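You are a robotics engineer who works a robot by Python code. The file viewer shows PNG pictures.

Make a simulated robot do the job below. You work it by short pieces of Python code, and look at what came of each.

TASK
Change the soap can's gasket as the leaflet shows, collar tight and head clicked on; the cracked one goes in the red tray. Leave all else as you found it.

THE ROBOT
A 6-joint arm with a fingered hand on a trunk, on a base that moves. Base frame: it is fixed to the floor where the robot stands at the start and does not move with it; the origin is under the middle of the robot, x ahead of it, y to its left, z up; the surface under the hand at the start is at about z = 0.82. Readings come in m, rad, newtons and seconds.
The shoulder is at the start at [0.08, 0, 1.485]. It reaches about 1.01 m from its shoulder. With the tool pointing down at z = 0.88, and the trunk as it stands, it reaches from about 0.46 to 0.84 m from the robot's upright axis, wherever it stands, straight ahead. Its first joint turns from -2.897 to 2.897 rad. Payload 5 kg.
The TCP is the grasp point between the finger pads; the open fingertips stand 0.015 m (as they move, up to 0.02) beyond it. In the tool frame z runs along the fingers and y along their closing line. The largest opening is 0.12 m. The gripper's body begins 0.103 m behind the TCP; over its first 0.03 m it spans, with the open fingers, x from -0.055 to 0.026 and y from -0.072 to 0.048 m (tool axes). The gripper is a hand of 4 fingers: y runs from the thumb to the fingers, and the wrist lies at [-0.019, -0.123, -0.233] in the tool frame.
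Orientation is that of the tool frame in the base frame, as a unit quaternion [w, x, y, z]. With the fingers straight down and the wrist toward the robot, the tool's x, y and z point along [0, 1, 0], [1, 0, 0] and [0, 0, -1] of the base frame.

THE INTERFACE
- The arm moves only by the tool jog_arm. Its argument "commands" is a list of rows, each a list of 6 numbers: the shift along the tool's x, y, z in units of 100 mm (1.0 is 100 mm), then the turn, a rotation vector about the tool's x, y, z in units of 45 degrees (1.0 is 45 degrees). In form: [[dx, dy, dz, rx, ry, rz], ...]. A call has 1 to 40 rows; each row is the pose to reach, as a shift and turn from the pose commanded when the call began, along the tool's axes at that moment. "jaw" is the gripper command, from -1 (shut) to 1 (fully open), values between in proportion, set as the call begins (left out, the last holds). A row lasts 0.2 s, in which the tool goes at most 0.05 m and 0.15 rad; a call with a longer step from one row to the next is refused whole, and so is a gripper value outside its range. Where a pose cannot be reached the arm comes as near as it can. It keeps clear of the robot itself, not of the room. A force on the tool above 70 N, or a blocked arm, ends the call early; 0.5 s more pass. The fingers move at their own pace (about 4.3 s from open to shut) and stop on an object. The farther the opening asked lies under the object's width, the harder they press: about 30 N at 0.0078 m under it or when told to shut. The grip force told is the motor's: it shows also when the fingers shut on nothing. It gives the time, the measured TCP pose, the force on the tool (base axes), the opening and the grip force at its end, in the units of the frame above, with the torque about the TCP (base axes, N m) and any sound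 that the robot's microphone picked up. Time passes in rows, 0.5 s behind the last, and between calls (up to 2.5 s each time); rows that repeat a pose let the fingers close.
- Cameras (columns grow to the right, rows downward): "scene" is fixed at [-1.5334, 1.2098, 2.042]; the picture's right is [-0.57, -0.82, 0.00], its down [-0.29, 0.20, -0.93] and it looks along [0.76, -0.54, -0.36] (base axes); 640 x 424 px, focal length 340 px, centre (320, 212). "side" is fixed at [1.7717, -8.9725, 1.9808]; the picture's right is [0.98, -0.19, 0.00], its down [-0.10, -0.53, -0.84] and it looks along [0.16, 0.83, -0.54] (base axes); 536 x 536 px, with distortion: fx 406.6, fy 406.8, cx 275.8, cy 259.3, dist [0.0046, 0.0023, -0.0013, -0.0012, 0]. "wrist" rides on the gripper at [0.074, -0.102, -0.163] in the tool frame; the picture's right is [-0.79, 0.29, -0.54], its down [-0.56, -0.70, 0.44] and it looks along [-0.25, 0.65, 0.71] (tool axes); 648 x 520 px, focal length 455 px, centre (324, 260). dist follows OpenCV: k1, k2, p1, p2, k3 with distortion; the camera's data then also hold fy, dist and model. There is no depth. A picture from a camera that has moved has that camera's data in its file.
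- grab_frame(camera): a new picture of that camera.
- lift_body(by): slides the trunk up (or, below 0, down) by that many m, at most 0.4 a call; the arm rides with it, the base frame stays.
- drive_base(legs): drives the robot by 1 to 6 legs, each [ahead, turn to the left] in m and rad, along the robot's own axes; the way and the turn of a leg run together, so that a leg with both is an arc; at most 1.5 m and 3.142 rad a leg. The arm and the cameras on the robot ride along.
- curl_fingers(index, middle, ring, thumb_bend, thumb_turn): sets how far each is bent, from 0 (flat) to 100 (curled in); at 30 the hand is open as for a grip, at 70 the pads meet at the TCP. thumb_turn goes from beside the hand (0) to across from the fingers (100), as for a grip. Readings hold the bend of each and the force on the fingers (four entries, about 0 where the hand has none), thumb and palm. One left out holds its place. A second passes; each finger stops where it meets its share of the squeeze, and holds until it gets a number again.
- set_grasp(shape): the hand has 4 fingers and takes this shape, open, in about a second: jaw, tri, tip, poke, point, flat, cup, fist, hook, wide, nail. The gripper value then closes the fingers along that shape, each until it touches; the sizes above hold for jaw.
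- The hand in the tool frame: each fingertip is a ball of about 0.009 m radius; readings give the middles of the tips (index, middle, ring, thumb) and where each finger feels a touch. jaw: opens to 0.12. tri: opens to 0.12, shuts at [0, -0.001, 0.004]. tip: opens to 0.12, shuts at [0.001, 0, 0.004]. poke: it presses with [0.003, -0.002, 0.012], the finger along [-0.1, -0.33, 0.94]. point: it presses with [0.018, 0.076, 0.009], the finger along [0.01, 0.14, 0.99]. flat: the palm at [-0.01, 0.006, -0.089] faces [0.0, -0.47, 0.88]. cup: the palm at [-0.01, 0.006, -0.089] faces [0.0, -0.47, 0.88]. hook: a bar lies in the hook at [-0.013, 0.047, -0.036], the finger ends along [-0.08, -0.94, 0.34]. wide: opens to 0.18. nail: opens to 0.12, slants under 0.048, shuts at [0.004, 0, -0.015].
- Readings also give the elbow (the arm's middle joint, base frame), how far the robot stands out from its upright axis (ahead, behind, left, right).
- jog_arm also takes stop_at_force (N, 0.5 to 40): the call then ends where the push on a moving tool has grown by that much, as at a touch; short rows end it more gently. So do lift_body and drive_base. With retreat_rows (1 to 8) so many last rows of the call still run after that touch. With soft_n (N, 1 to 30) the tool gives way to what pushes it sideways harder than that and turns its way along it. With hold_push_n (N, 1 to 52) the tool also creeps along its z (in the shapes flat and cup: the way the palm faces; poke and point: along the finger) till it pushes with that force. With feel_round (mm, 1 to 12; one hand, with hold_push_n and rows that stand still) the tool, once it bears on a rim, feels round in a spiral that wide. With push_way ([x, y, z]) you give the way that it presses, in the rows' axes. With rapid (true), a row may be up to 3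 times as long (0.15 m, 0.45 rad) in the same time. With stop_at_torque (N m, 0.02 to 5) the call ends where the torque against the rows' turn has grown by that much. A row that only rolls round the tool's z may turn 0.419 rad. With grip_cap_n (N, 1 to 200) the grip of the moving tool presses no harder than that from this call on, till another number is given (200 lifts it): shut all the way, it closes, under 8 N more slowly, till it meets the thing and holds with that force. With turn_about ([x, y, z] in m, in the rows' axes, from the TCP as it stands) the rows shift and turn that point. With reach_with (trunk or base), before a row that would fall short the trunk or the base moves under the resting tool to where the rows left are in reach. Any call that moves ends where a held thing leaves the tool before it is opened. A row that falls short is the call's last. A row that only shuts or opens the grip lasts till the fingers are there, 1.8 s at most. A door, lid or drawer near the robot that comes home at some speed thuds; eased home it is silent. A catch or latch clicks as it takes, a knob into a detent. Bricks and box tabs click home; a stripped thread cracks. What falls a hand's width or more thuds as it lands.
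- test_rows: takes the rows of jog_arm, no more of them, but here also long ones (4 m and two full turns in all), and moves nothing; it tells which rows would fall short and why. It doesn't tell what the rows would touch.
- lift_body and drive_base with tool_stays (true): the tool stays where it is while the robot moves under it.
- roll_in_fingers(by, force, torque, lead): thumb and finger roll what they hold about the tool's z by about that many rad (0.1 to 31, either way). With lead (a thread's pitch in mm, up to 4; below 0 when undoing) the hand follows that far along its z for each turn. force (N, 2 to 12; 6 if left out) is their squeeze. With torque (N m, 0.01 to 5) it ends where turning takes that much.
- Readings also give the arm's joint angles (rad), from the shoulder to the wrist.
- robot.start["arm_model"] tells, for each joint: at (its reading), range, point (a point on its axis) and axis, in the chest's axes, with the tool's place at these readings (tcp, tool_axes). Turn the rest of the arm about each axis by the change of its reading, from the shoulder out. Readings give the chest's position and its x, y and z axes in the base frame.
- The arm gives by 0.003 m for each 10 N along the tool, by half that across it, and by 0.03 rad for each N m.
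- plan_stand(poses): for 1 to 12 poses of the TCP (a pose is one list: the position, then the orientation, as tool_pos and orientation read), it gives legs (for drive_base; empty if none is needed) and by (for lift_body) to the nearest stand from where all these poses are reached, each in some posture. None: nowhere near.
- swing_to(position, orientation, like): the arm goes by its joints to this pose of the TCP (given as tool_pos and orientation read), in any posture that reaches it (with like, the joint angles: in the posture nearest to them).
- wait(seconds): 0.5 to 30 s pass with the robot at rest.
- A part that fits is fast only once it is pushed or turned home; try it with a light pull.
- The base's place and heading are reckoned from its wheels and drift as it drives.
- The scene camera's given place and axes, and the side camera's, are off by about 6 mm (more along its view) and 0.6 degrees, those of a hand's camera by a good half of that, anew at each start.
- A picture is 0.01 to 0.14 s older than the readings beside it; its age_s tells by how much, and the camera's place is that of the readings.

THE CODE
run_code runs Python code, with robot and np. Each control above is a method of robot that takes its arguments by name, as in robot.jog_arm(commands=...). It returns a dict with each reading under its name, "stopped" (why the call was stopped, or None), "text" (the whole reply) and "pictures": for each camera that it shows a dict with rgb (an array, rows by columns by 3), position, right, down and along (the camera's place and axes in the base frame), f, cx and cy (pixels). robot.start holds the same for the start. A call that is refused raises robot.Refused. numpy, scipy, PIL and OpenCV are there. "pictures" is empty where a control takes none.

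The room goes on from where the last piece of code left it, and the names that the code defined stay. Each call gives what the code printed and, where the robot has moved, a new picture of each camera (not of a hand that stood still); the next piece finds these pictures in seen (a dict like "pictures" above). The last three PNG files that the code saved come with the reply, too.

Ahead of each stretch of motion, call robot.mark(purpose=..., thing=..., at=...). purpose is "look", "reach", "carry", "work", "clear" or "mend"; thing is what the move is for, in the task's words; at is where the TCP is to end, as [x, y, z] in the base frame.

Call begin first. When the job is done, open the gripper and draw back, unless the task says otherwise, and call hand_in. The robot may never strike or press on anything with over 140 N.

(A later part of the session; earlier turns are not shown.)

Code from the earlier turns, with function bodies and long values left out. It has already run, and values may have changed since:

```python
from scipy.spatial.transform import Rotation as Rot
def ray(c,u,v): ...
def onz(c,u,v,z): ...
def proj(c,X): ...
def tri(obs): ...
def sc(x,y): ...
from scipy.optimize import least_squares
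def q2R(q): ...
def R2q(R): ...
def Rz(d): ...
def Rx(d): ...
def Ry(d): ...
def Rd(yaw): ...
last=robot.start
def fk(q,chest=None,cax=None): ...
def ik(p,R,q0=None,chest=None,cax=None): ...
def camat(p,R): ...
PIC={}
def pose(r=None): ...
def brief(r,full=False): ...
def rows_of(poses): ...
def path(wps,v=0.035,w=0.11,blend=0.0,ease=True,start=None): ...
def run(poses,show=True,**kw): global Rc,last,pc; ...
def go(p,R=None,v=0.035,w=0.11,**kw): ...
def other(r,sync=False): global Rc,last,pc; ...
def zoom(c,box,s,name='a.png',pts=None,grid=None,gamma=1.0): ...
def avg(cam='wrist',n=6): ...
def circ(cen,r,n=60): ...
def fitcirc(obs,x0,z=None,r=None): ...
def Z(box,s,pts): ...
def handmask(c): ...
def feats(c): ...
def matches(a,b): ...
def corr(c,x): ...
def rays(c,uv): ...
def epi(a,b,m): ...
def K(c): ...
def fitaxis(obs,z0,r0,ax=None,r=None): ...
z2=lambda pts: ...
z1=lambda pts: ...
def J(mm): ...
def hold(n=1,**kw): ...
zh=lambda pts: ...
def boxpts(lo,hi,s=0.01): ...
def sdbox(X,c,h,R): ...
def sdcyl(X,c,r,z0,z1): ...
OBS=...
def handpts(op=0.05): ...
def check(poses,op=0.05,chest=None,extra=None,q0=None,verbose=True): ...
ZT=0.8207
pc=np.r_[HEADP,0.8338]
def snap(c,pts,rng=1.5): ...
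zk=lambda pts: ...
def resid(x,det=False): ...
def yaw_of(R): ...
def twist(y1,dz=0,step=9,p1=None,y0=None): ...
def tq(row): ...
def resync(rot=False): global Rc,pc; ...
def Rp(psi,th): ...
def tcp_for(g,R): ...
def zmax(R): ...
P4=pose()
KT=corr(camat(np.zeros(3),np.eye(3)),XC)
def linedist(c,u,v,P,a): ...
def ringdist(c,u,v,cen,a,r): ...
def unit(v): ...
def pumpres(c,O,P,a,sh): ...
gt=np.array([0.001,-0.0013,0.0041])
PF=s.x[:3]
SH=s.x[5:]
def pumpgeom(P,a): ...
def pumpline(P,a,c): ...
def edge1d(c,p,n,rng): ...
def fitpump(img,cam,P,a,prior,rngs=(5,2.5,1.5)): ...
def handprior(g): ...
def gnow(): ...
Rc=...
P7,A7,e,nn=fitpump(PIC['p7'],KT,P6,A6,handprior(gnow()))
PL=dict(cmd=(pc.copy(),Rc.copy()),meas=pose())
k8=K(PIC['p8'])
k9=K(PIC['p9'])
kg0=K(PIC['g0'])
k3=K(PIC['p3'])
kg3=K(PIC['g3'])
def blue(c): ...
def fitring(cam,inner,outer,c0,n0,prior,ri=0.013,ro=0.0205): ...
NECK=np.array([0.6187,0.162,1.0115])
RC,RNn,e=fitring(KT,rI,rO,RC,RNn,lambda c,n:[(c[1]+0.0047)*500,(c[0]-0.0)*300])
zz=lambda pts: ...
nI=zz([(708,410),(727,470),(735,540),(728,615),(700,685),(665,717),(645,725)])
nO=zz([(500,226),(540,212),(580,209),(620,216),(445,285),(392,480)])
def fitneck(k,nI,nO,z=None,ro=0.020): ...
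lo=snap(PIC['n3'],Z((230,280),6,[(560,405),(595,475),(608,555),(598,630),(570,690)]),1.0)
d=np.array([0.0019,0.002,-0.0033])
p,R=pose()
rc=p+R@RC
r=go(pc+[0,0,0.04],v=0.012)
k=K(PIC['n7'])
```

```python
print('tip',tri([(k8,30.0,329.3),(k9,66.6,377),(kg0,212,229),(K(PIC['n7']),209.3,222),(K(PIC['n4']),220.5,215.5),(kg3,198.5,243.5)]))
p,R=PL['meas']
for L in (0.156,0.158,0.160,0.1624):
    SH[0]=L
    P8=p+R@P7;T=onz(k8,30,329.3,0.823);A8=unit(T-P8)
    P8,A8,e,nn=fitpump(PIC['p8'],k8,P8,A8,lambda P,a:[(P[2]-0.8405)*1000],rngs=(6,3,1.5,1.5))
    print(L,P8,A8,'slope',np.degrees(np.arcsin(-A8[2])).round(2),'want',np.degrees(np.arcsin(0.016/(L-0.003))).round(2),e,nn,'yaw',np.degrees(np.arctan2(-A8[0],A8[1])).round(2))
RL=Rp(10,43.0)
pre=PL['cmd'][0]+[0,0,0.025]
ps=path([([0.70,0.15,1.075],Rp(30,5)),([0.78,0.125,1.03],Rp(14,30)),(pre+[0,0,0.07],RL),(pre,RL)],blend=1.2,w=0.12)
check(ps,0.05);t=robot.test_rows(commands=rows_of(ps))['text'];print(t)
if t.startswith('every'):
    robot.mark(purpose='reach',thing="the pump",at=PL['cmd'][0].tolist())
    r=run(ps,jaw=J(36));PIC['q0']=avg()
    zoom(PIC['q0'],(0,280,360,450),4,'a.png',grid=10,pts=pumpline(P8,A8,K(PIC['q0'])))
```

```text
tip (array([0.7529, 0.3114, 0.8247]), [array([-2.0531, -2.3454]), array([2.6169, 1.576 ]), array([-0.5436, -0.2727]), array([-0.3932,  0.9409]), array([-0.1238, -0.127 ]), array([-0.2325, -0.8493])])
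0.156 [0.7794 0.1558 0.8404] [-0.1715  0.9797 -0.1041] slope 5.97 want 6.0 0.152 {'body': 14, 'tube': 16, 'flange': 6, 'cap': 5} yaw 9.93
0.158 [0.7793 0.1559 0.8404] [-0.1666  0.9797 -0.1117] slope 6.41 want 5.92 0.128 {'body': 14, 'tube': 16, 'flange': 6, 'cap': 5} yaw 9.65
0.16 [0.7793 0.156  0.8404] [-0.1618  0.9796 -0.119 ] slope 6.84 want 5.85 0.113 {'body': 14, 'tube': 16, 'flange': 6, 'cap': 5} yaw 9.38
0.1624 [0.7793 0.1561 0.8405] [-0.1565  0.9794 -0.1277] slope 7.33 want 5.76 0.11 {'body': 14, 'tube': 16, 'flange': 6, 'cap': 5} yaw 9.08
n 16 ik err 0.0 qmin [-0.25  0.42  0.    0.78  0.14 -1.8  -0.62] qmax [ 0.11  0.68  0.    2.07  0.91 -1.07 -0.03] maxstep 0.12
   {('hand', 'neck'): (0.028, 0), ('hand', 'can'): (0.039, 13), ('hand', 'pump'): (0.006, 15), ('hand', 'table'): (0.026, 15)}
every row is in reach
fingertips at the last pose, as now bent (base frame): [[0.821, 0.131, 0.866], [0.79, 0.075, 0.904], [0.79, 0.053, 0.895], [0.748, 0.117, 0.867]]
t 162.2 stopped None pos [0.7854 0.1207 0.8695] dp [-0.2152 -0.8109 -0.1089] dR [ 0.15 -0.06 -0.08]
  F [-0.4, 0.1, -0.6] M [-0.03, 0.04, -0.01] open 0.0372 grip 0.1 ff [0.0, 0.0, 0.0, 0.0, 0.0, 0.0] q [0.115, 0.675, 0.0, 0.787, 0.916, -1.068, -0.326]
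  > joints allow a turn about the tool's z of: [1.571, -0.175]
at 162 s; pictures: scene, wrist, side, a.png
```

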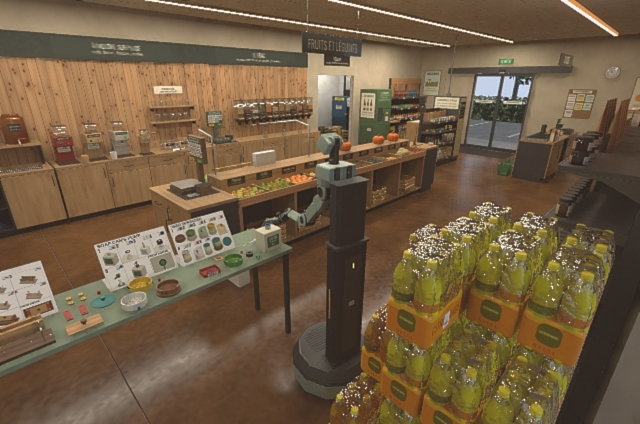

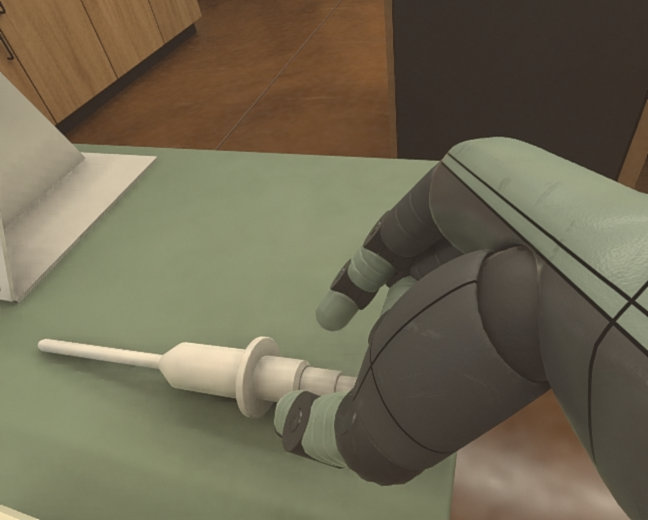

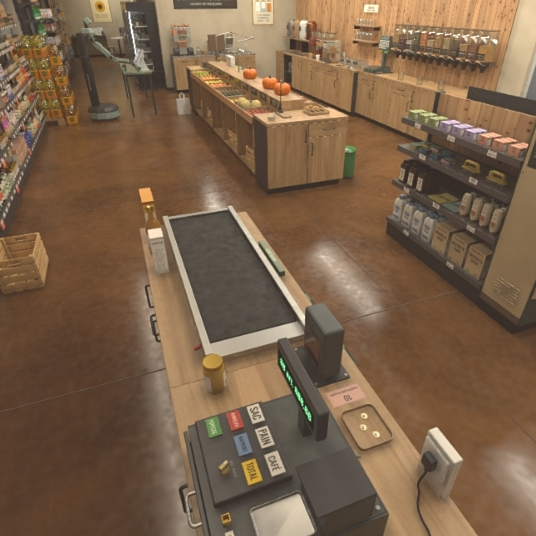

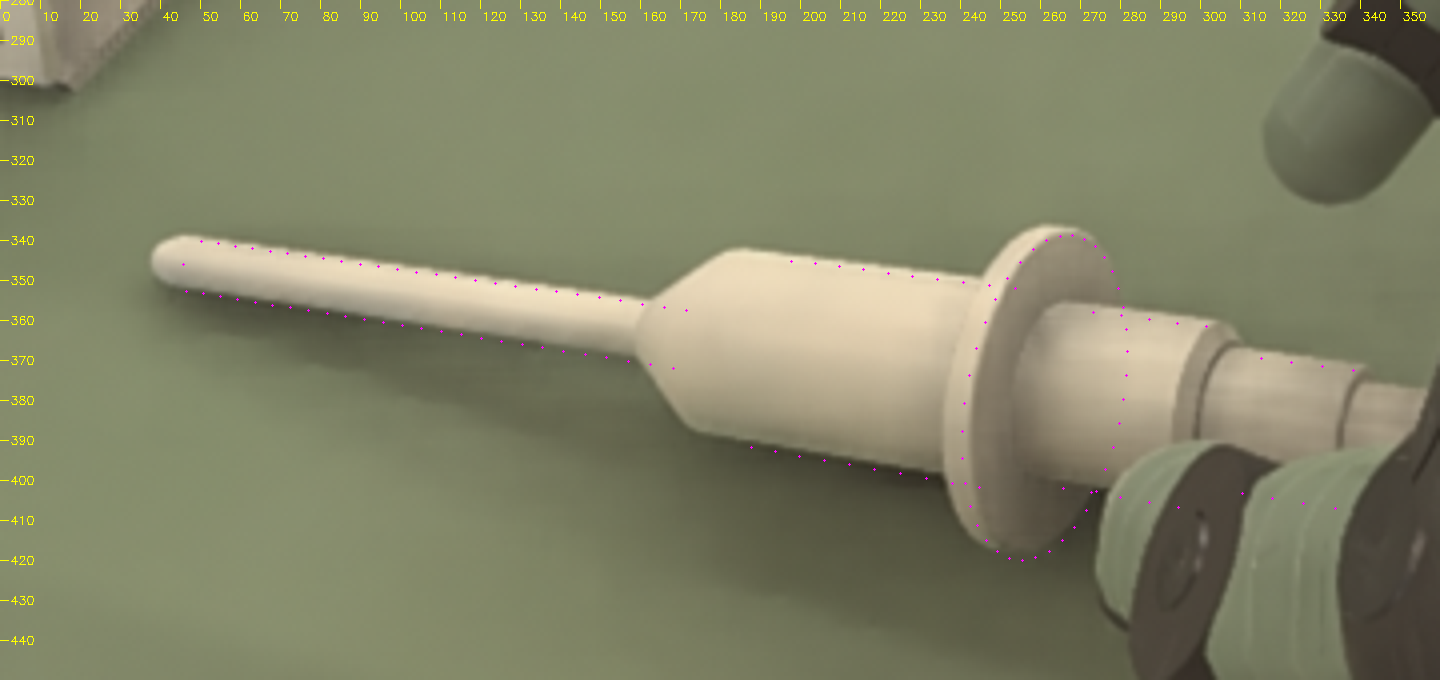

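```python
SH[0]=0.157
kq=K(PIC['q0'])
Pq,Aq,e,nn=fitpump(PIC['q0'],kq,P8,unit([-0.169,0.9797,-0.108]),lambda P,a:[(P[2]-0.8407)*1000],rngs=(6,3,1.5,1.5));print(Pq,Aq,e,nn)
g=Pq-0.0312*Aq;tgt=g-RL@[0.001,-0.001,0.0041];print(g,tgt,PL['cmd'][0])
if np.linalg.norm(tgt-PL['cmd'][0])<0.005:
    r=go(tgt,RL,v=0.006,jaw=J(27));PIC['q1']=avg()
    r=hold(1,jaw=-1,grip_cap_n=13);print(r['fingertips']);PIC['q2']=avg();p,R=pose()
    Pt,At,e,nn=fitpump(PIC['q2'],KT,R.T@(Pq-p),R.T@Aq,handprior(gnow()),rngs=(6,3,1.5,1.5));print(Pt,At,e,nn,np.degrees(np.arctan2(At[0],At[2])))
    zoom(PIC['q2'],(0,260,360,430),4,'a.png',grid=10,pts=pumpline(Pt,At,KT))
```

```text
[0.7801 0.1562 0.8407] [-0.1729  0.9796 -0.1019] 0.167 {'body': 16, 'tube': 16, 'flange': 8, 'cap': 5}
[0.7855 0.1257 0.8439] [0.7871 0.1224 0.8462] [0.7856 0.1215 0.8446]
t 163.6 stopped None pos [0.7876 0.1224 0.8451] dp [ 0.4593  0.0243 -1.0797] dR [ 0.15 -0.06 -0.08]
  F [-0.3, -0.1, -1.1] M [0.03, 0.01, 0.0] open 0.0289 grip 0.1 ff [0.0, 0.1, 0.0, 0.0, 0.1, 0.1] q [0.112, 0.714, 0.0, 0.642, 0.965, -1.002, -0.424]
  > joints allow a turn about the tool's z of: [1.396, -0.175]
t 165.1 stopped None pos [0.7874 0.1223 0.845 ] dp [ 0.2593 -0.0757 -1.1797] dR [ 0.15 -0.06 -0.08]
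  F [-0.8, -0.3, 0.2] M [0.02, 0.02, 0.01] open 0.0118 grip 12.9 ff [11.9, 0.0, 0.0, 0.1, 12.0, 0.1] q [0.112, 0.712, 0.0, 0.644, 0.963, -1.002, -0.422]
  > mean force: [0.02, 0.02, -0.14]
  > touch: [[0.0035, 0.0084, 0.0049], -, -, [0.0009, -0.0081, 0.0023]]
  > joints allow a turn about the tool's z of: [1.396, -0.175]
[[0.0036, 0.014, 0.0053], [-0.0127, -0.0042, -0.0627], [-0.0325, -0.0084, -0.0711], [0.0001, -0.0145, 0.0036]]
[ 0.0221 -0.0021  0.0317] [0.5981 0.0258 0.801 ] 0.517 {'body': 15, 'tube': 9, 'flange': 8, 'cap': 1} 36.74961353647876
at 165 s; pictures: scene, wrist, side, a.png
```

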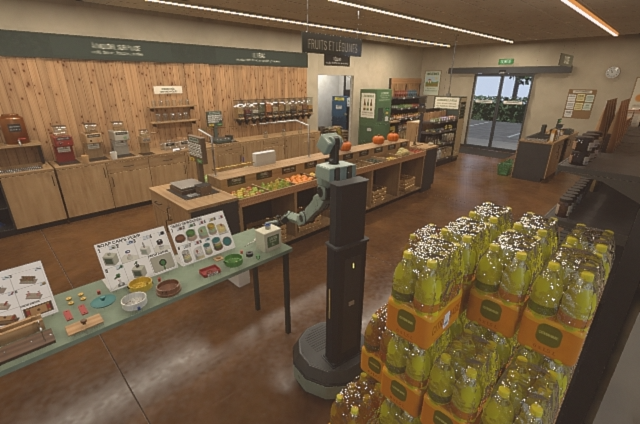

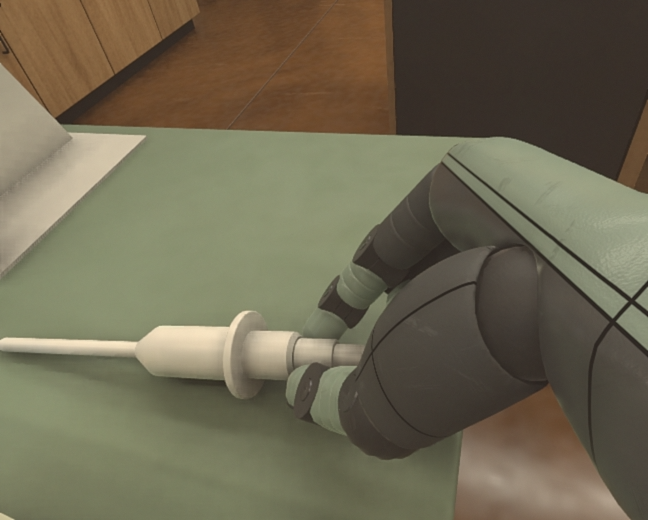

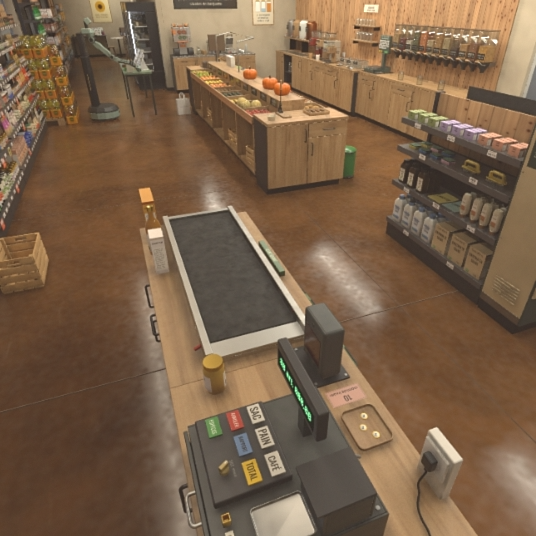

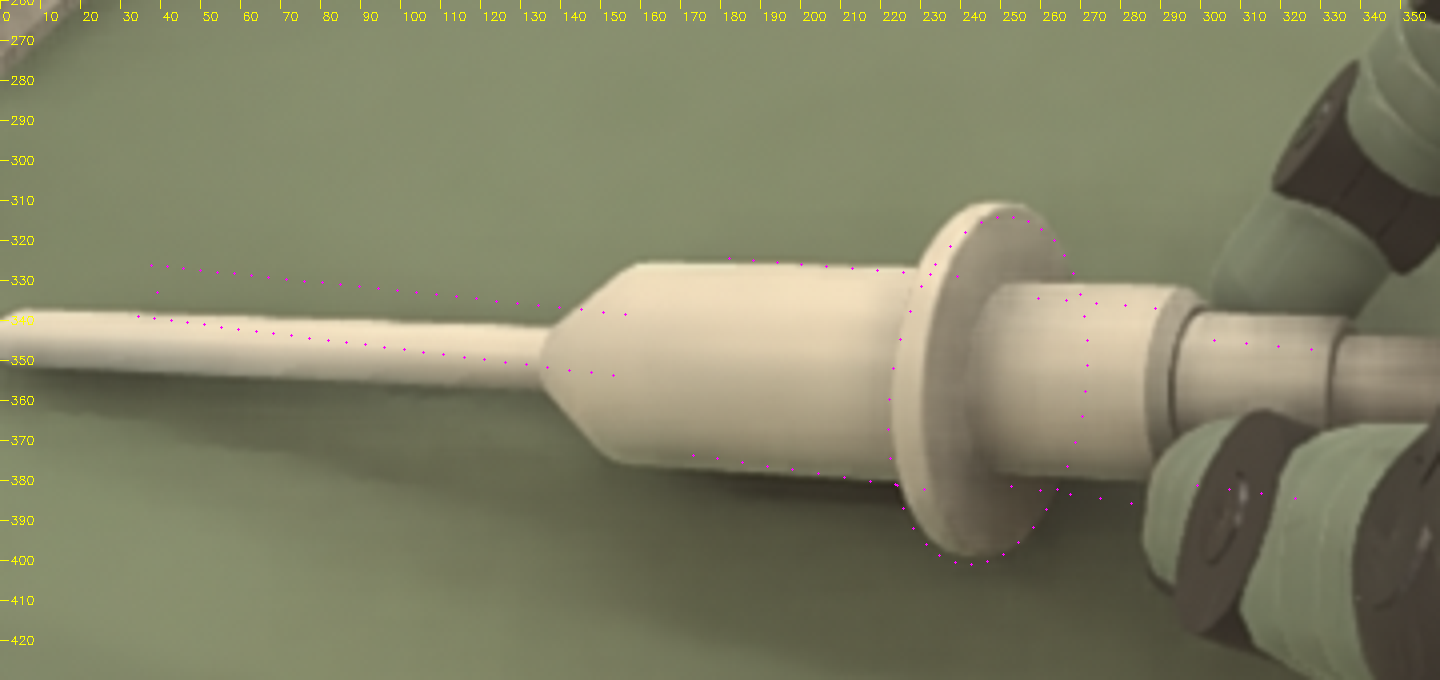

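```python
def conedist(cam,u,v,P,a,cone):
    # least radial gap between a pixel's ray and the cone (0 on its outline)
    o,d=ray(cam,u,v);t0=(P+0.055*a-o)@d;X=o+np.outer(t0+np.linspace(-0.02,0.02,201),d)-P;s=X@a
    rr=SH[1]+(SH[2]-SH[1])*(s-cone[0])/(cone[1]-cone[0]);return (np.linalg.norm(X-np.outer(s,a),axis=1)-rr).min()
def conepts(cam,P,a,cone):
    n=unit(np.cross(a,P-cam['position']));e=np.cross(a,n);k=(SH[1]-SH[2])/(cone[1]-cone[0]);out=[]
    for fr in (0.2,0.3,0.4,0.5,0.6,0.7):
        s=cone[0]+fr*(cone[1]-cone[0]);rr=SH[1]+(SH[2]-SH[1])*fr
        for t in (np.radians(np.linspace(-80,80,321)),np.radians(np.linspace(100,260,321))):
            D=np.outer(np.cos(t),n)+np.outer(np.sin(t),e);X=P+s*a+rr*D;N=D+k*a
            i=np.abs(((X-cam['position'])*N).sum(1)).argmin();out.append((X[i],unit(N[i])))
    return out
def fitpump2(img,cam,P,a,prior,rngs=(5,2.5,1.5),cal=False,usecap=True):
    global CONE,FT
    for rng in rngs:
        n=unit(np.cross(a,P-cam['position']));e=np.cross(a,n)
        if e@(P-cam['position'])<0:e=-e
        O=dict(body=[],tube=[],flange=[],cap=[],cone=[],fl2=[])
        def add(name,X,N):
            p=proj(cam,X)
            if not(3<p[0]<645 and 2<p[1]<517):return
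            q,g=edge1d(img,p,unit(proj(cam,X+1e-4*N)-p),rng)
            if g>6:O[name].append(tuple(q))
        for name,s0,s1,rr in(('body',0.014,0.040,SH[1]),('tube',0.07,0.152,SH[2])):
            for s_ in np.linspace(s0,s1,8):
                for sg in(1,-1): add(name,P+s_*a+sg*rr*n,sg*n)
        for t in np.radians([5,15,25,35,45,135,145,155,165,175]):
            N=np.cos(t)*n+np.sin(t)*e;add('flange',P+0.02*N,N-0.7*a*np.sin(t))
        for t in np.radians([-10,-20,-30,-40,-140,-150,-160,-170]):
            N=np.cos(t)*n+np.sin(t)*e;add('fl2',P+FT*a+0.02*N,N-0.7*a*np.sin(t))
        for X,N in conepts(cam,P,a,CONE): add('cone',X,N)
        T=P+SH[0]*a;v=unit(T-cam['position']);ap=unit(a-v*(a@v))
        if usecap:
          for t in np.radians([-50,-25,0,25,50]):
            N=np.cos(t)*ap+np.sin(t)*n;add('cap',T+SH[2]*N,N)
        def f(x):
            aa=unit(a+x[3]*n+x[4]*e);PP=P+x[:3];T=PP+SH[0]*aa;cone=CONE+(x[5:7] if cal else 0);ft=FT+(x[7] if cal else 0)
            cap=[(np.linalg.norm(np.cross(T-cam['position'],ray(cam,u,v)[1]))-SH[2])*1000 for u,v in O['cap']]
            return np.r_[pumpres(cam,O,PP,aa,SH),cap,[conedist(cam,u,v,PP,aa,cone)*1000 for u,v in O['cone']],[ringdist(cam,u,v,PP+ft*aa,aa,0.02)*0.5 for u,v in O['fl2']],prior(PP,aa)]
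        s=least_squares(f,np.zeros(8 if cal else 5),x_scale=1e-3,loss='soft_l1',f_scale=0.2)
        P=P+s.x[:3];a=unit(a+s.x[3]*n+s.x[4]*e)
        if cal: CONE=CONE+s.x[5:7];FT=FT+s.x[7]
    return P,a,round(float(np.sqrt(np.mean(s.fun**2))),3),{k:len(v) for k,v in O.items()}
CONE=np.array([0.048,0.060]);FT=0.003
print(fitpump2(PIC['q0'],kq,Pq,Aq,lambda P,a:[(P[2]-0.8407)*1000],rngs=(5,3,1.5,1.5),cal=True),CONE,FT)
for uc in (True,False):
    a=fitpump2(PIC['p4'],KT,PF,unit([0.66,-0.035,0.75]),handprior(gt),rngs=(5,3,1.5,1.5),usecap=uc);print('p4',a,P4[1]@a[1],P4[0]+P4[1]@(a[0]+SH[0]*a[1]))
    if uc: PF4,PA4=a[:2]
p,R=pose();T=R.T@(onz(K(PIC['q2']),5,344.3,ZT+0.004)-p);P_=np.array([0.0228,-0.001,0.0275]);print(np.linalg.norm(T-P_),unit(T-P_))
Pt,At,e,nn=fitpump2(PIC['q2'],KT,P_,unit(T-P_),handprior(gnow()),rngs=(5,3,1.5,1.5));print(Pt,At,e,nn,np.degrees(np.arctan2(At[0],At[2])),p+R@(Pt+SH[0]*At),proj(KT,Pt+SH[0]*At))
zoom(PIC['q2'],(0,260,360,430),4,'a.png',grid=10,pts=np.r_[pumpline(Pt,At,KT),proj(KT,np.array([x for x,n in conepts(KT,Pt,At,CONE)]))])
```

```text
(array([0.7801, 0.1562, 0.8407]), array([-0.1728,  0.9797, -0.1019]), 0.111, {'body': 16, 'tube': 16, 'flange': 8, 'cap': 5, 'cone': 12, 'fl2': 8}) [0.0506 0.0638] 0.0034437861405274693
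p4 (array([ 0.0217, -0.0012,  0.0274]), array([ 0.667 , -0.0296,  0.7445]), 0.154, {'body': 16, 'tube': 16, 'flange': 10, 'cap': 5, 'cone': 12, 'fl2': 8}) [-0.0188 -0.0214 -0.9996] [0.6158 0.161  1.0241]
p4 (array([ 0.0217, -0.0012,  0.0274]), array([ 0.6679, -0.03  ,  0.7437]), 0.159, {'body': 16, 'tube': 16, 'flange': 10, 'cap': 0, 'cone': 12, 'fl2': 8}) [-0.0199 -0.0207 -0.9996] [0.6156 0.1611 1.0241]
0.1571978195853278 [ 0.6537 -0.0972  0.7505]
[ 0.0223 -0.0019  0.0283] [ 0.6501 -0.0883  0.7547] 0.118 {'body': 16, 'tube': 16, 'flange': 9, 'cap': 0, 'cone': 12, 'fl2': 8} 40.74453719258074 [0.739  0.3078 0.8229] [  5.6943 344.3177]
at 165 s; pictures: a.png
```

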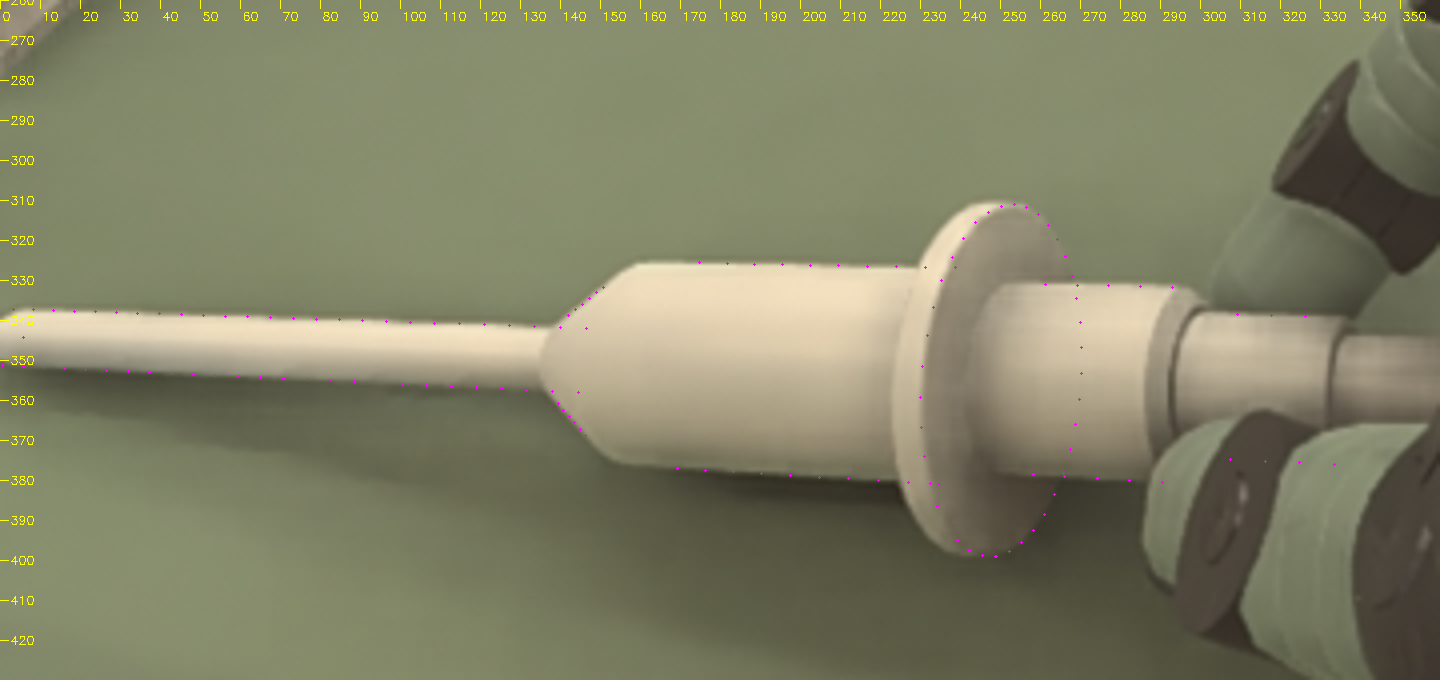

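```python
def upright(R,a):
    v=R@a;ax=np.cross(v,[0,0,-1.]);s=np.linalg.norm(ax)
    return Rot.from_rotvec(ax/s*np.arctan2(s,-v[2])).as_matrix()@R if s>1e-9 else R
NECK=np.array([0.6178,0.1618,1.0117])
RI=upright(Rp(35,-41),At)
top=np.r_[NECK[:2],1.0167+0.004+0.020+SH[0]]-RI@Pt;print(top)
ps=[(pc+[0,0,z],Rc) for z in (0.003,0.011)]
ps+=path([(pc+[0,0,0.09],RL),([0.78,0.13,1.11],Rp(15,0)),([0.74,0.15,top[2]],upright(Rp(25,-41),At)),(top+[0.04,0,0.005],RI),(top,RI)],v=0.028,w=0.09,blend=1.5,start=ps[-1])
pf=OBS.pop('pump');check(ps[2:],0.02,extra=pumpgeom(Pt,At));t=robot.test_rows(commands=rows_of(ps))['text'];print(t)
if t.startswith('every'):
    robot.mark(purpose='carry',thing="the pump",at=(top-[0,0,0.178]).tolist())
    r=run(ps);print(r['fingertips']);PIC['q3']=avg();PIC['q3s']=avg('scene');p,R=pose()
    Pt,At,e,nn=fitpump2(PIC['q3'],KT,Pt,At,handprior(gnow()),rngs=(5,3,1.5,1.5));print(Pt,At,e,nn,'axis',R@At,'flange',p+R@Pt,'tip',p+R@(Pt+SH[0]*At))
    k=K(PIC['q3'])
    zoom(k,(0,260,360,430),4,'a.png',grid=10,pts=np.r_[pumpline(Pt,At,KT),proj(k,circ(NECK+[0,0,0.005],0.0205)),proj(k,circ(NECK+[0,0,0.005],0.013))]);zoom(PIC['q3s'],(230,165,300,250),12,'b.png')
```

```text
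[0.6158 0.1624 1.2337]
n 26 ik err 0.0 qmin [-0.52  0.64  0.    0.77 -0.51 -1.94 -0.75] qmax [ 0.11  0.8   0.    2.25  0.92 -1.06 -0.01] maxstep 0.11
   {('hand', 'can'): (0.041, 2), ('hand', 'table'): (0.026, 0), ('held', 'table'): (0.019, 0), ('held', 'neck'): (0.014, 25)}
every row is in reach
fingertips at the last pose, as now bent (base frame): [[0.628, 0.17, 1.23], [0.59, 0.184, 1.289], [0.591, 0.172, 1.309], [0.605, 0.152, 1.231]]
t 171.2 stopped None pos [0.6157 0.1631 1.2343] dp [-0.1273  0.7132  0.5941] dR [-0.17  0.06  0.1 ]
  F [-0.2, -0.2, 0.8] M [-0.02, 0.0, 0.0] open 0.0107 grip 13.2 ff [13.1, 0.0, 0.0, 0.0, 13.3, 0.1] q [-0.517, 0.639, 0.0, 2.257, -0.513, -1.943, -0.75]
  > touch: [[0.0021, 0.0078, 0.005], -, -, [0.0027, -0.0079, 0.0031]]
  > joints allow a turn about the tool's z of: [1.92, 0.0]
[[0.0021, 0.0135, 0.0051], [-0.0109, -0.0032, -0.0687], [-0.0326, -0.0054, -0.0777], [0.0019, -0.0155, 0.0033]]
[0.0234 0.0004 0.0254] [ 0.6833 -0.1407  0.7165] 0.627 {'body': 10, 'tube': 4, 'flange': 10, 'cap': 0, 'cone': 6, 'fl2': 8} axis [-0.0729  0.0077 -0.9973] flange [0.6178 0.166  1.1999] tip [0.6064 0.1672 1.0433]
at 171 s; pictures: scene, wrist, side, a.png, b.png
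```

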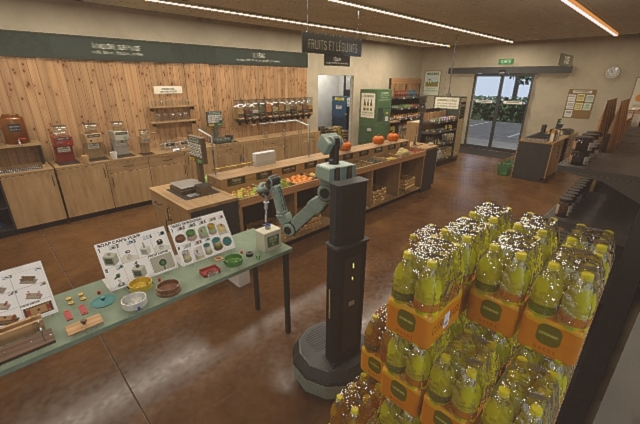

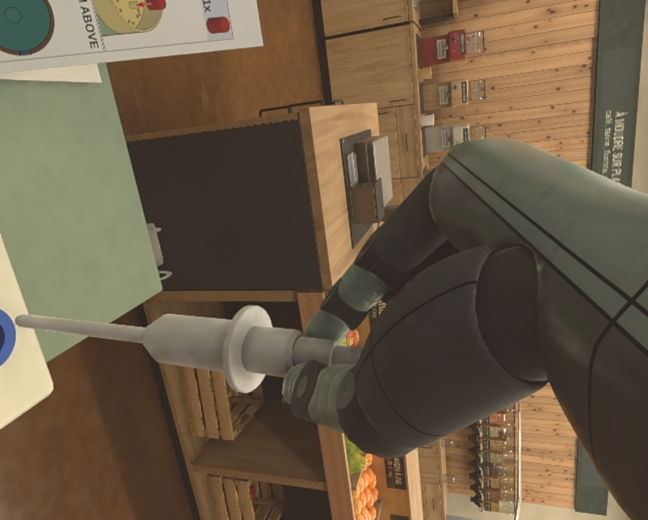

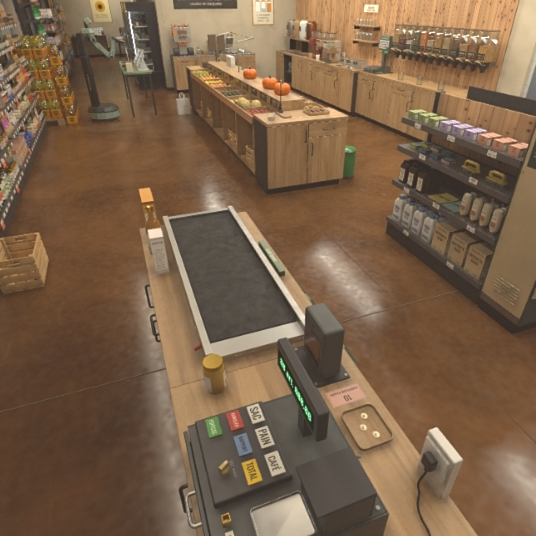

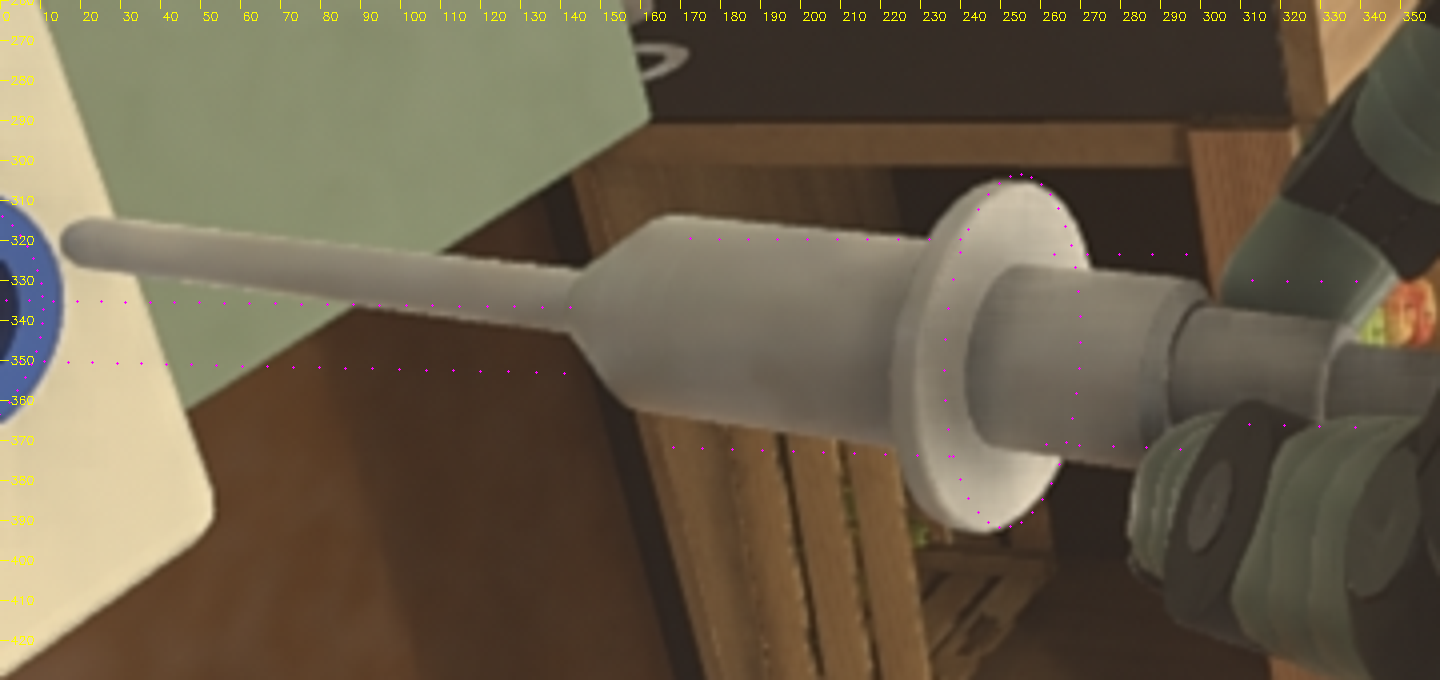

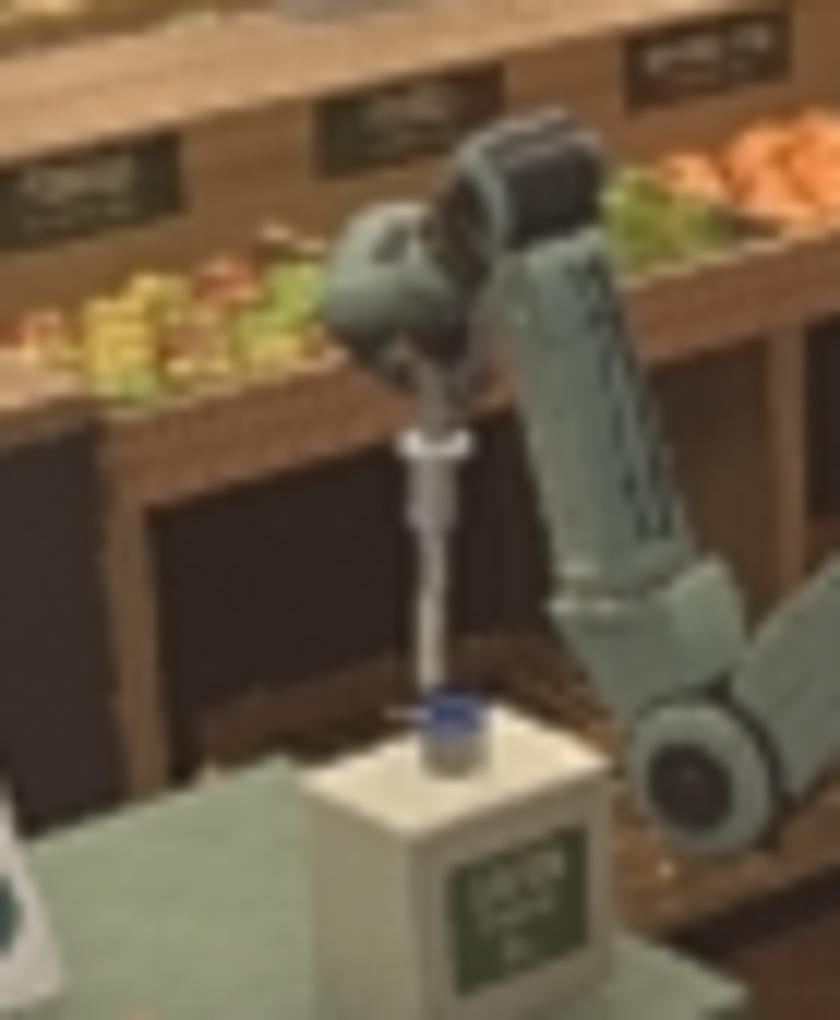

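```python
def pumpinit(tip,fl,g):
    o,d=ray(KT,*tip);Lg=SH[0]+0.0315;b=(o-g)@d;t=-b+np.sqrt(b*b-((o-g)@(o-g)-Lg**2));a=unit(o+t*d-g);return g+0.0315*a,a
def findtip(img):
    pass
P_,A_=pumpinit((22,320.7),None,gnow());p,R=pose()
Pt,At,e,nn=fitpump2(PIC['q3'],KT,P_,A_,handprior(gnow()),rngs=(5,3,1.5,1.5));print(Pt,At,e,nn,'axis',R@At,'flange',p+R@Pt,'tip',p+R@(Pt+SH[0]*At))
k=K(PIC['q3']);go_=snap(PIC['q3'],Z((0,260),4,[(12,203),(40,232),(57,268),(63,310),(55,355),(30,395),(10,416)]),1.0)
gk=fitcirc([(k,go_)],np.r_[NECK,0.02],z=1.0167,r=0.0205);print(gk)
print('p4 gasket',fitcirc([(K(PIC['p4']),snap(PIC['p4'],Z((0,260),4,[(130,122),(175,160),(195,220),(150,340),(90,381),(30,390)])))],[0.62,0.16,1.017,0.02],z=1.0167,r=0.020))
print('p3 gasket',fitcirc([(k3,snap(PIC['p3'],Z((60,260),4,[(305,209),(345,228),(360,265),(325,385),(270,411),(228,385),(213,320),(240,245)])))],[0.62,0.16,1.017,0.013],z=1.0167))
RI=upright(Rc,At);top=np.r_[NECK[:2],1.0167+0.004+0.008+SH[0]]-RI@Pt;print(top,np.degrees(Rot.from_matrix(RI@Rc.T).as_rotvec()))
ps=path([(top,RI)],v=0.004,w=0.025);check(ps,0.02,extra=pumpgeom(Pt,At));print(robot.test_rows(commands=rows_of(ps))['text'])
```

```text
[0.0231 0.0004 0.0278] [ 0.6559 -0.0001  0.7548] 0.173 {'body': 16, 'tube': 16, 'flange': 10, 'cap': 5, 'cone': 12, 'fl2': 8} axis [ 0.0688  0.0513 -0.9963] flange [0.619  0.1645 1.1984] tip [0.6298 0.1726 1.0419]
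(array([0.6212, 0.1614, 1.0167, 0.0205]), 0.065)
p4 gasket (array([0.6211, 0.1598, 1.0167, 0.02  ]), 0.269)
p3 gasket (array([0.6186, 0.1613, 1.0167, 0.0132]), 0.134)
[0.617  0.1622 1.2218] [-3.1017  4.0053 -0.    ]
n 6 ik err 0.0 qmin [-0.52  0.64  0.    2.2  -0.53 -1.98 -0.78] qmax [-0.52  0.65  0.    2.25 -0.52 -1.94 -0.75] maxstep 0.01
   {('held', 'neck'): (0.002, 5), ('held', 'can'): (0.043, 5)}
every row is in reach
fingertips at the last pose, as now bent (base frame): [[0.629, 0.169, 1.217], [0.593, 0.191, 1.282], [0.598, 0.181, 1.303], [0.605, 0.153, 1.219]]
at 171 s; pictures: scene, wrist, side
```

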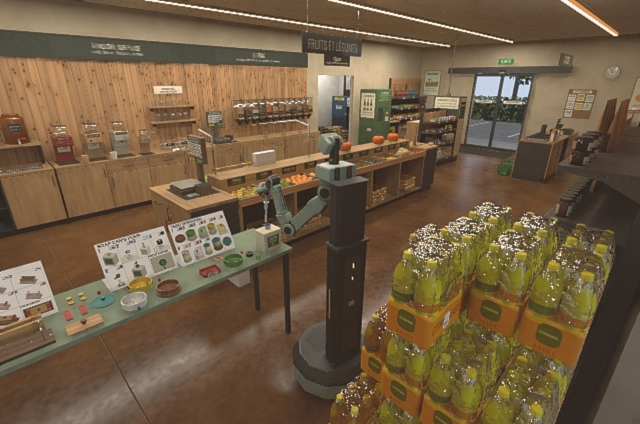

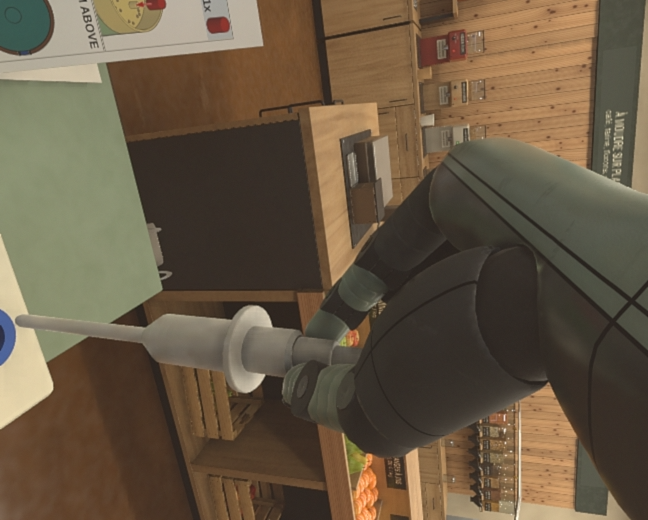

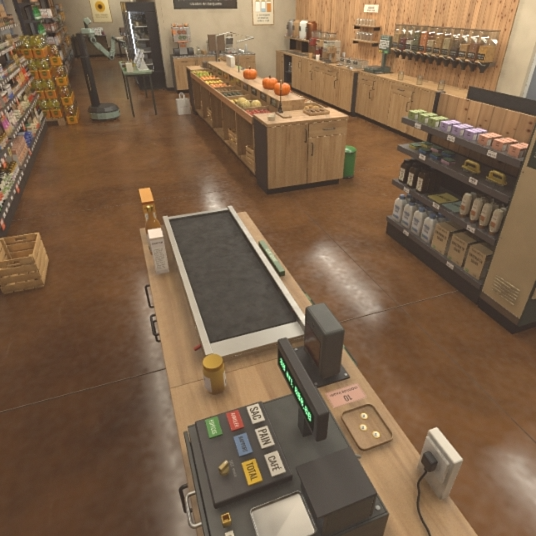

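```python
top=np.r_[0.619,0.1613,1.0167+0.004+0.008+SH[0]]-RI@Pt
r=run(path([(top,RI)],v=0.004,w=0.025));print(r['fingertips']);PIC['q4']=avg();PIC['q4s']=avg('scene');p,R=pose()
Pt,At,e,nn=fitpump2(PIC['q4'],KT,Pt,At,handprior(gnow()),rngs=(5,3,1.5,1.5));print(Pt,At,e,nn,'axis',R@At,'flange',p+R@Pt,'tip',p+R@(Pt+SH[0]*At))
k=K(PIC['q4'])
zoom(k,(0,260,360,430),4,'a.png',grid=10,pts=np.r_[pumpline(Pt,At,KT),proj(k,circ(NECK+[0,0,0.005],0.0205)),proj(k,circ(NECK+[0,0,0.005],0.013))]);zoom(PIC['q4s'],(230,165,300,250),12,'b.png')
```

```text
t 172.7 stopped None pos [0.6186 0.1614 1.2228] dp [ 0.429  -0.3403  0.9926] dR [ 0.12 -0.27 -0.1 ]
  F [0.7, -0.3, -0.2] M [0.02, -0.04, 0.0] open 0.0107 grip 12.8 ff [12.8, 0.0, 0.1, 0.0, 12.7, 0.0] q [-0.52, 0.654, 0.0, 2.201, -0.532, -1.974, -0.78]
  > touch: [[0.0018, 0.0075, 0.0056], -, -, [0.002, -0.0087, 0.003]]
  > joints allow a turn about the tool's z of: [1.92, 0.0]
[[0.0021, 0.0135, 0.0051], [-0.0109, -0.0032, -0.0687], [-0.0326, -0.0054, -0.0777], [0.0019, -0.0155, 0.0033]]
[0.023  0.0005 0.0279] [0.6558 0.0011 0.755 ] 0.149 {'body': 16, 'tube': 16, 'flange': 10, 'cap': 5, 'cone': 12, 'fl2': 8} axis [ 0.0059  0.0026 -1.    ] flange [0.6197 0.161  1.1866] tip [0.6206 0.1614 1.0296]
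at 173 s; pictures: scene, wrist, side, a.png, b.png
```

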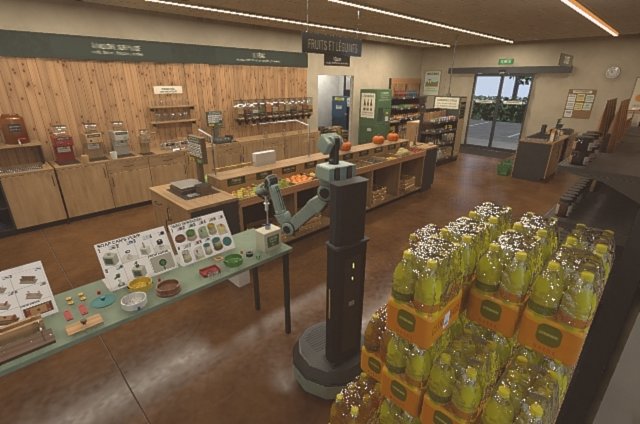

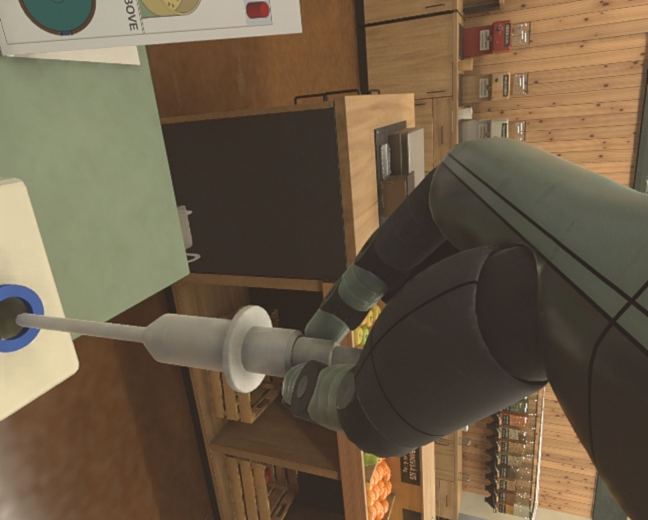

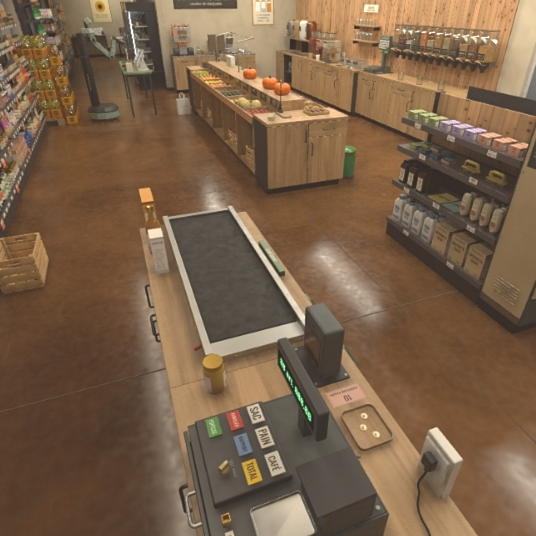

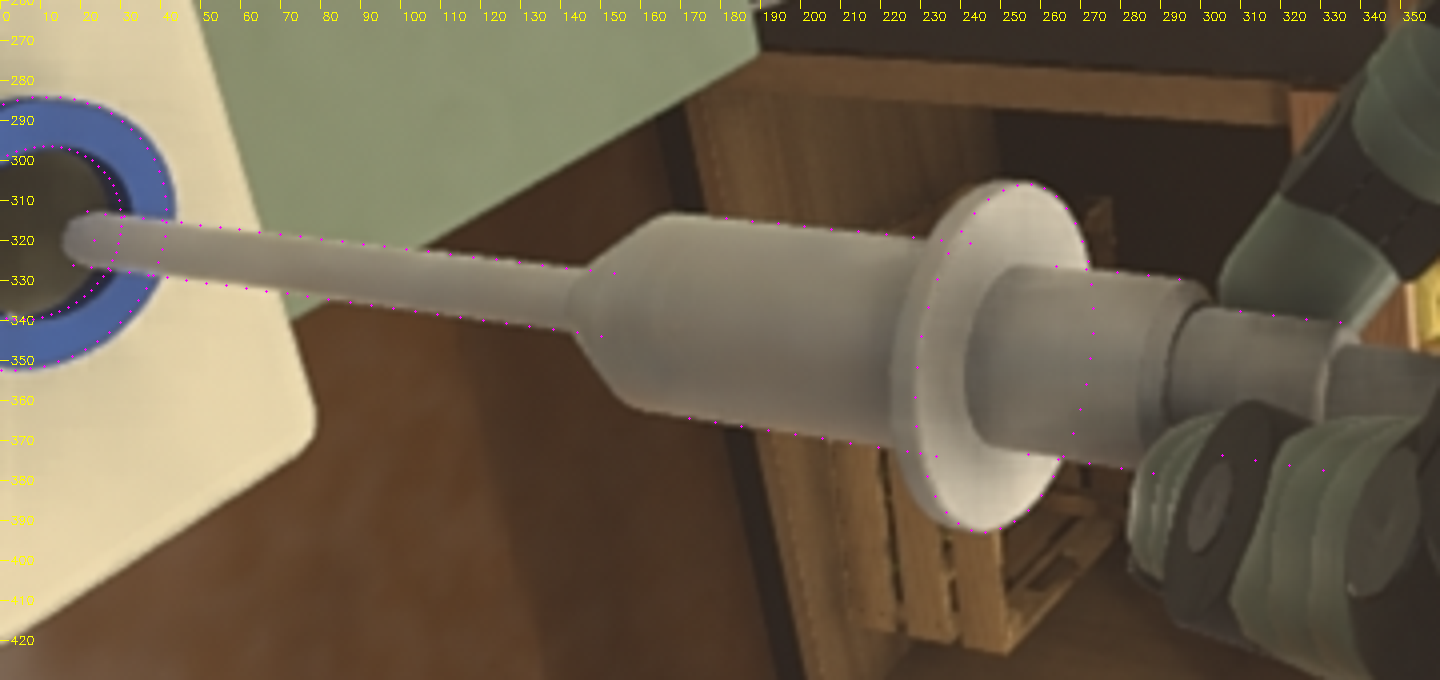

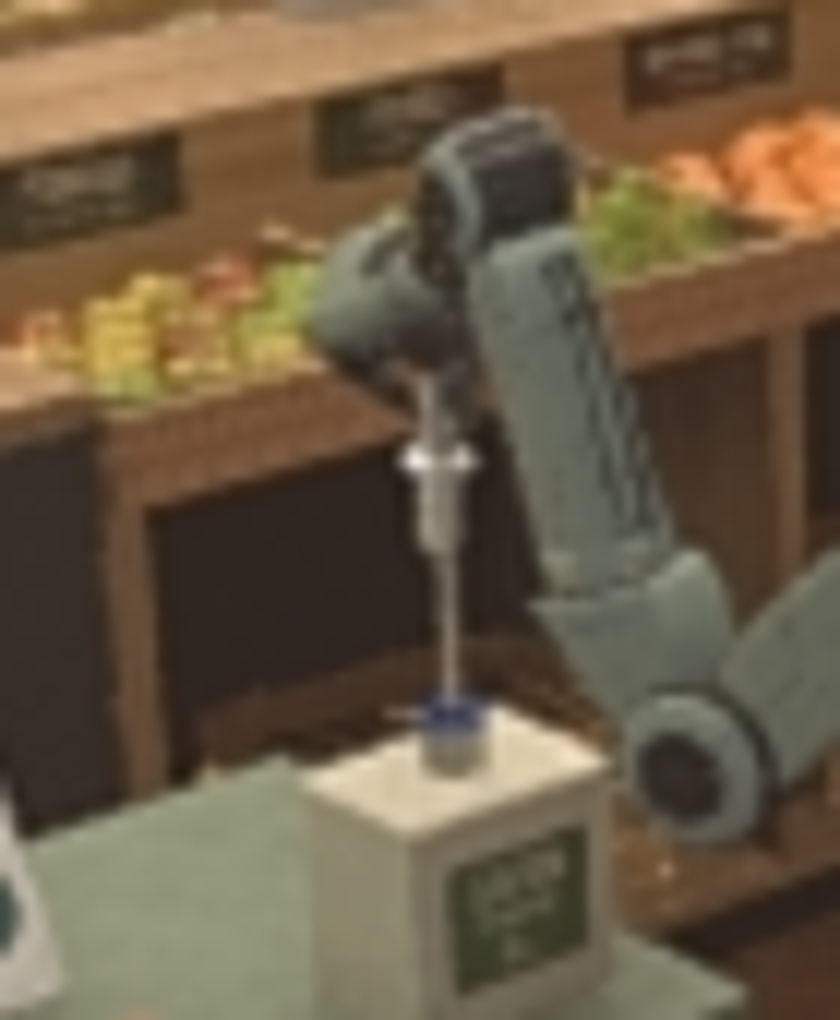

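```python
r=go(pc+[-0.001,0,-0.103],v=0.009);print(r['fingertips']);PIC['q5']=avg();p,R=pose()
Pt,At,e,nn=fitpump2(PIC['q5'],KT,Pt,At,handprior(gnow()),rngs=(1.5,1.5),usecap=False) if False else (Pt,At,0,0)
k=K(PIC['q5'])
print('axis',R@At,'flange',p+R@Pt,'shoulder',p+R@(Pt+0.05*At))
zoom(k,(60,260,330,420),5,'a.png',grid=10,pts=np.r_[pumpline(Pt,At,KT),proj(KT,np.array([x for x,n in conepts(KT,Pt,At,CONE)]))])
```

```text
t 175.8 stopped None pos [0.6175 0.1622 1.1183] dp [ 0.329   0.4597 -0.5074] dR [ 0.25 -0.34 -0.16]
  F [0.3, -0.1, -0.5] M [-0.02, 0.01, -0.01] open 0.01 grip 13.2 ff [12.5, 0.0, 0.0, 0.0, 12.3, 0.1] q [-0.52, 0.414, 0.0, 2.173, -0.494, -1.74, -0.644]
  > touch: [[0.0025, 0.0082, 0.0048], -, -, [0.0, -0.0088, 0.0026]]
  > joints allow a turn about the tool's z of: [1.92, -0.524]
[[0.0021, 0.0135, 0.0051], [-0.0109, -0.0032, -0.0687], [-0.0326, -0.0054, -0.0777], [-0.0002, -0.0157, 0.0034]]
axis [ 0.0071  0.0049 -1.    ] flange [0.6186 0.1619 1.0821] shoulder [0.619  0.1622 1.0321]
at 176 s; pictures: scene, wrist, side, a.png
```

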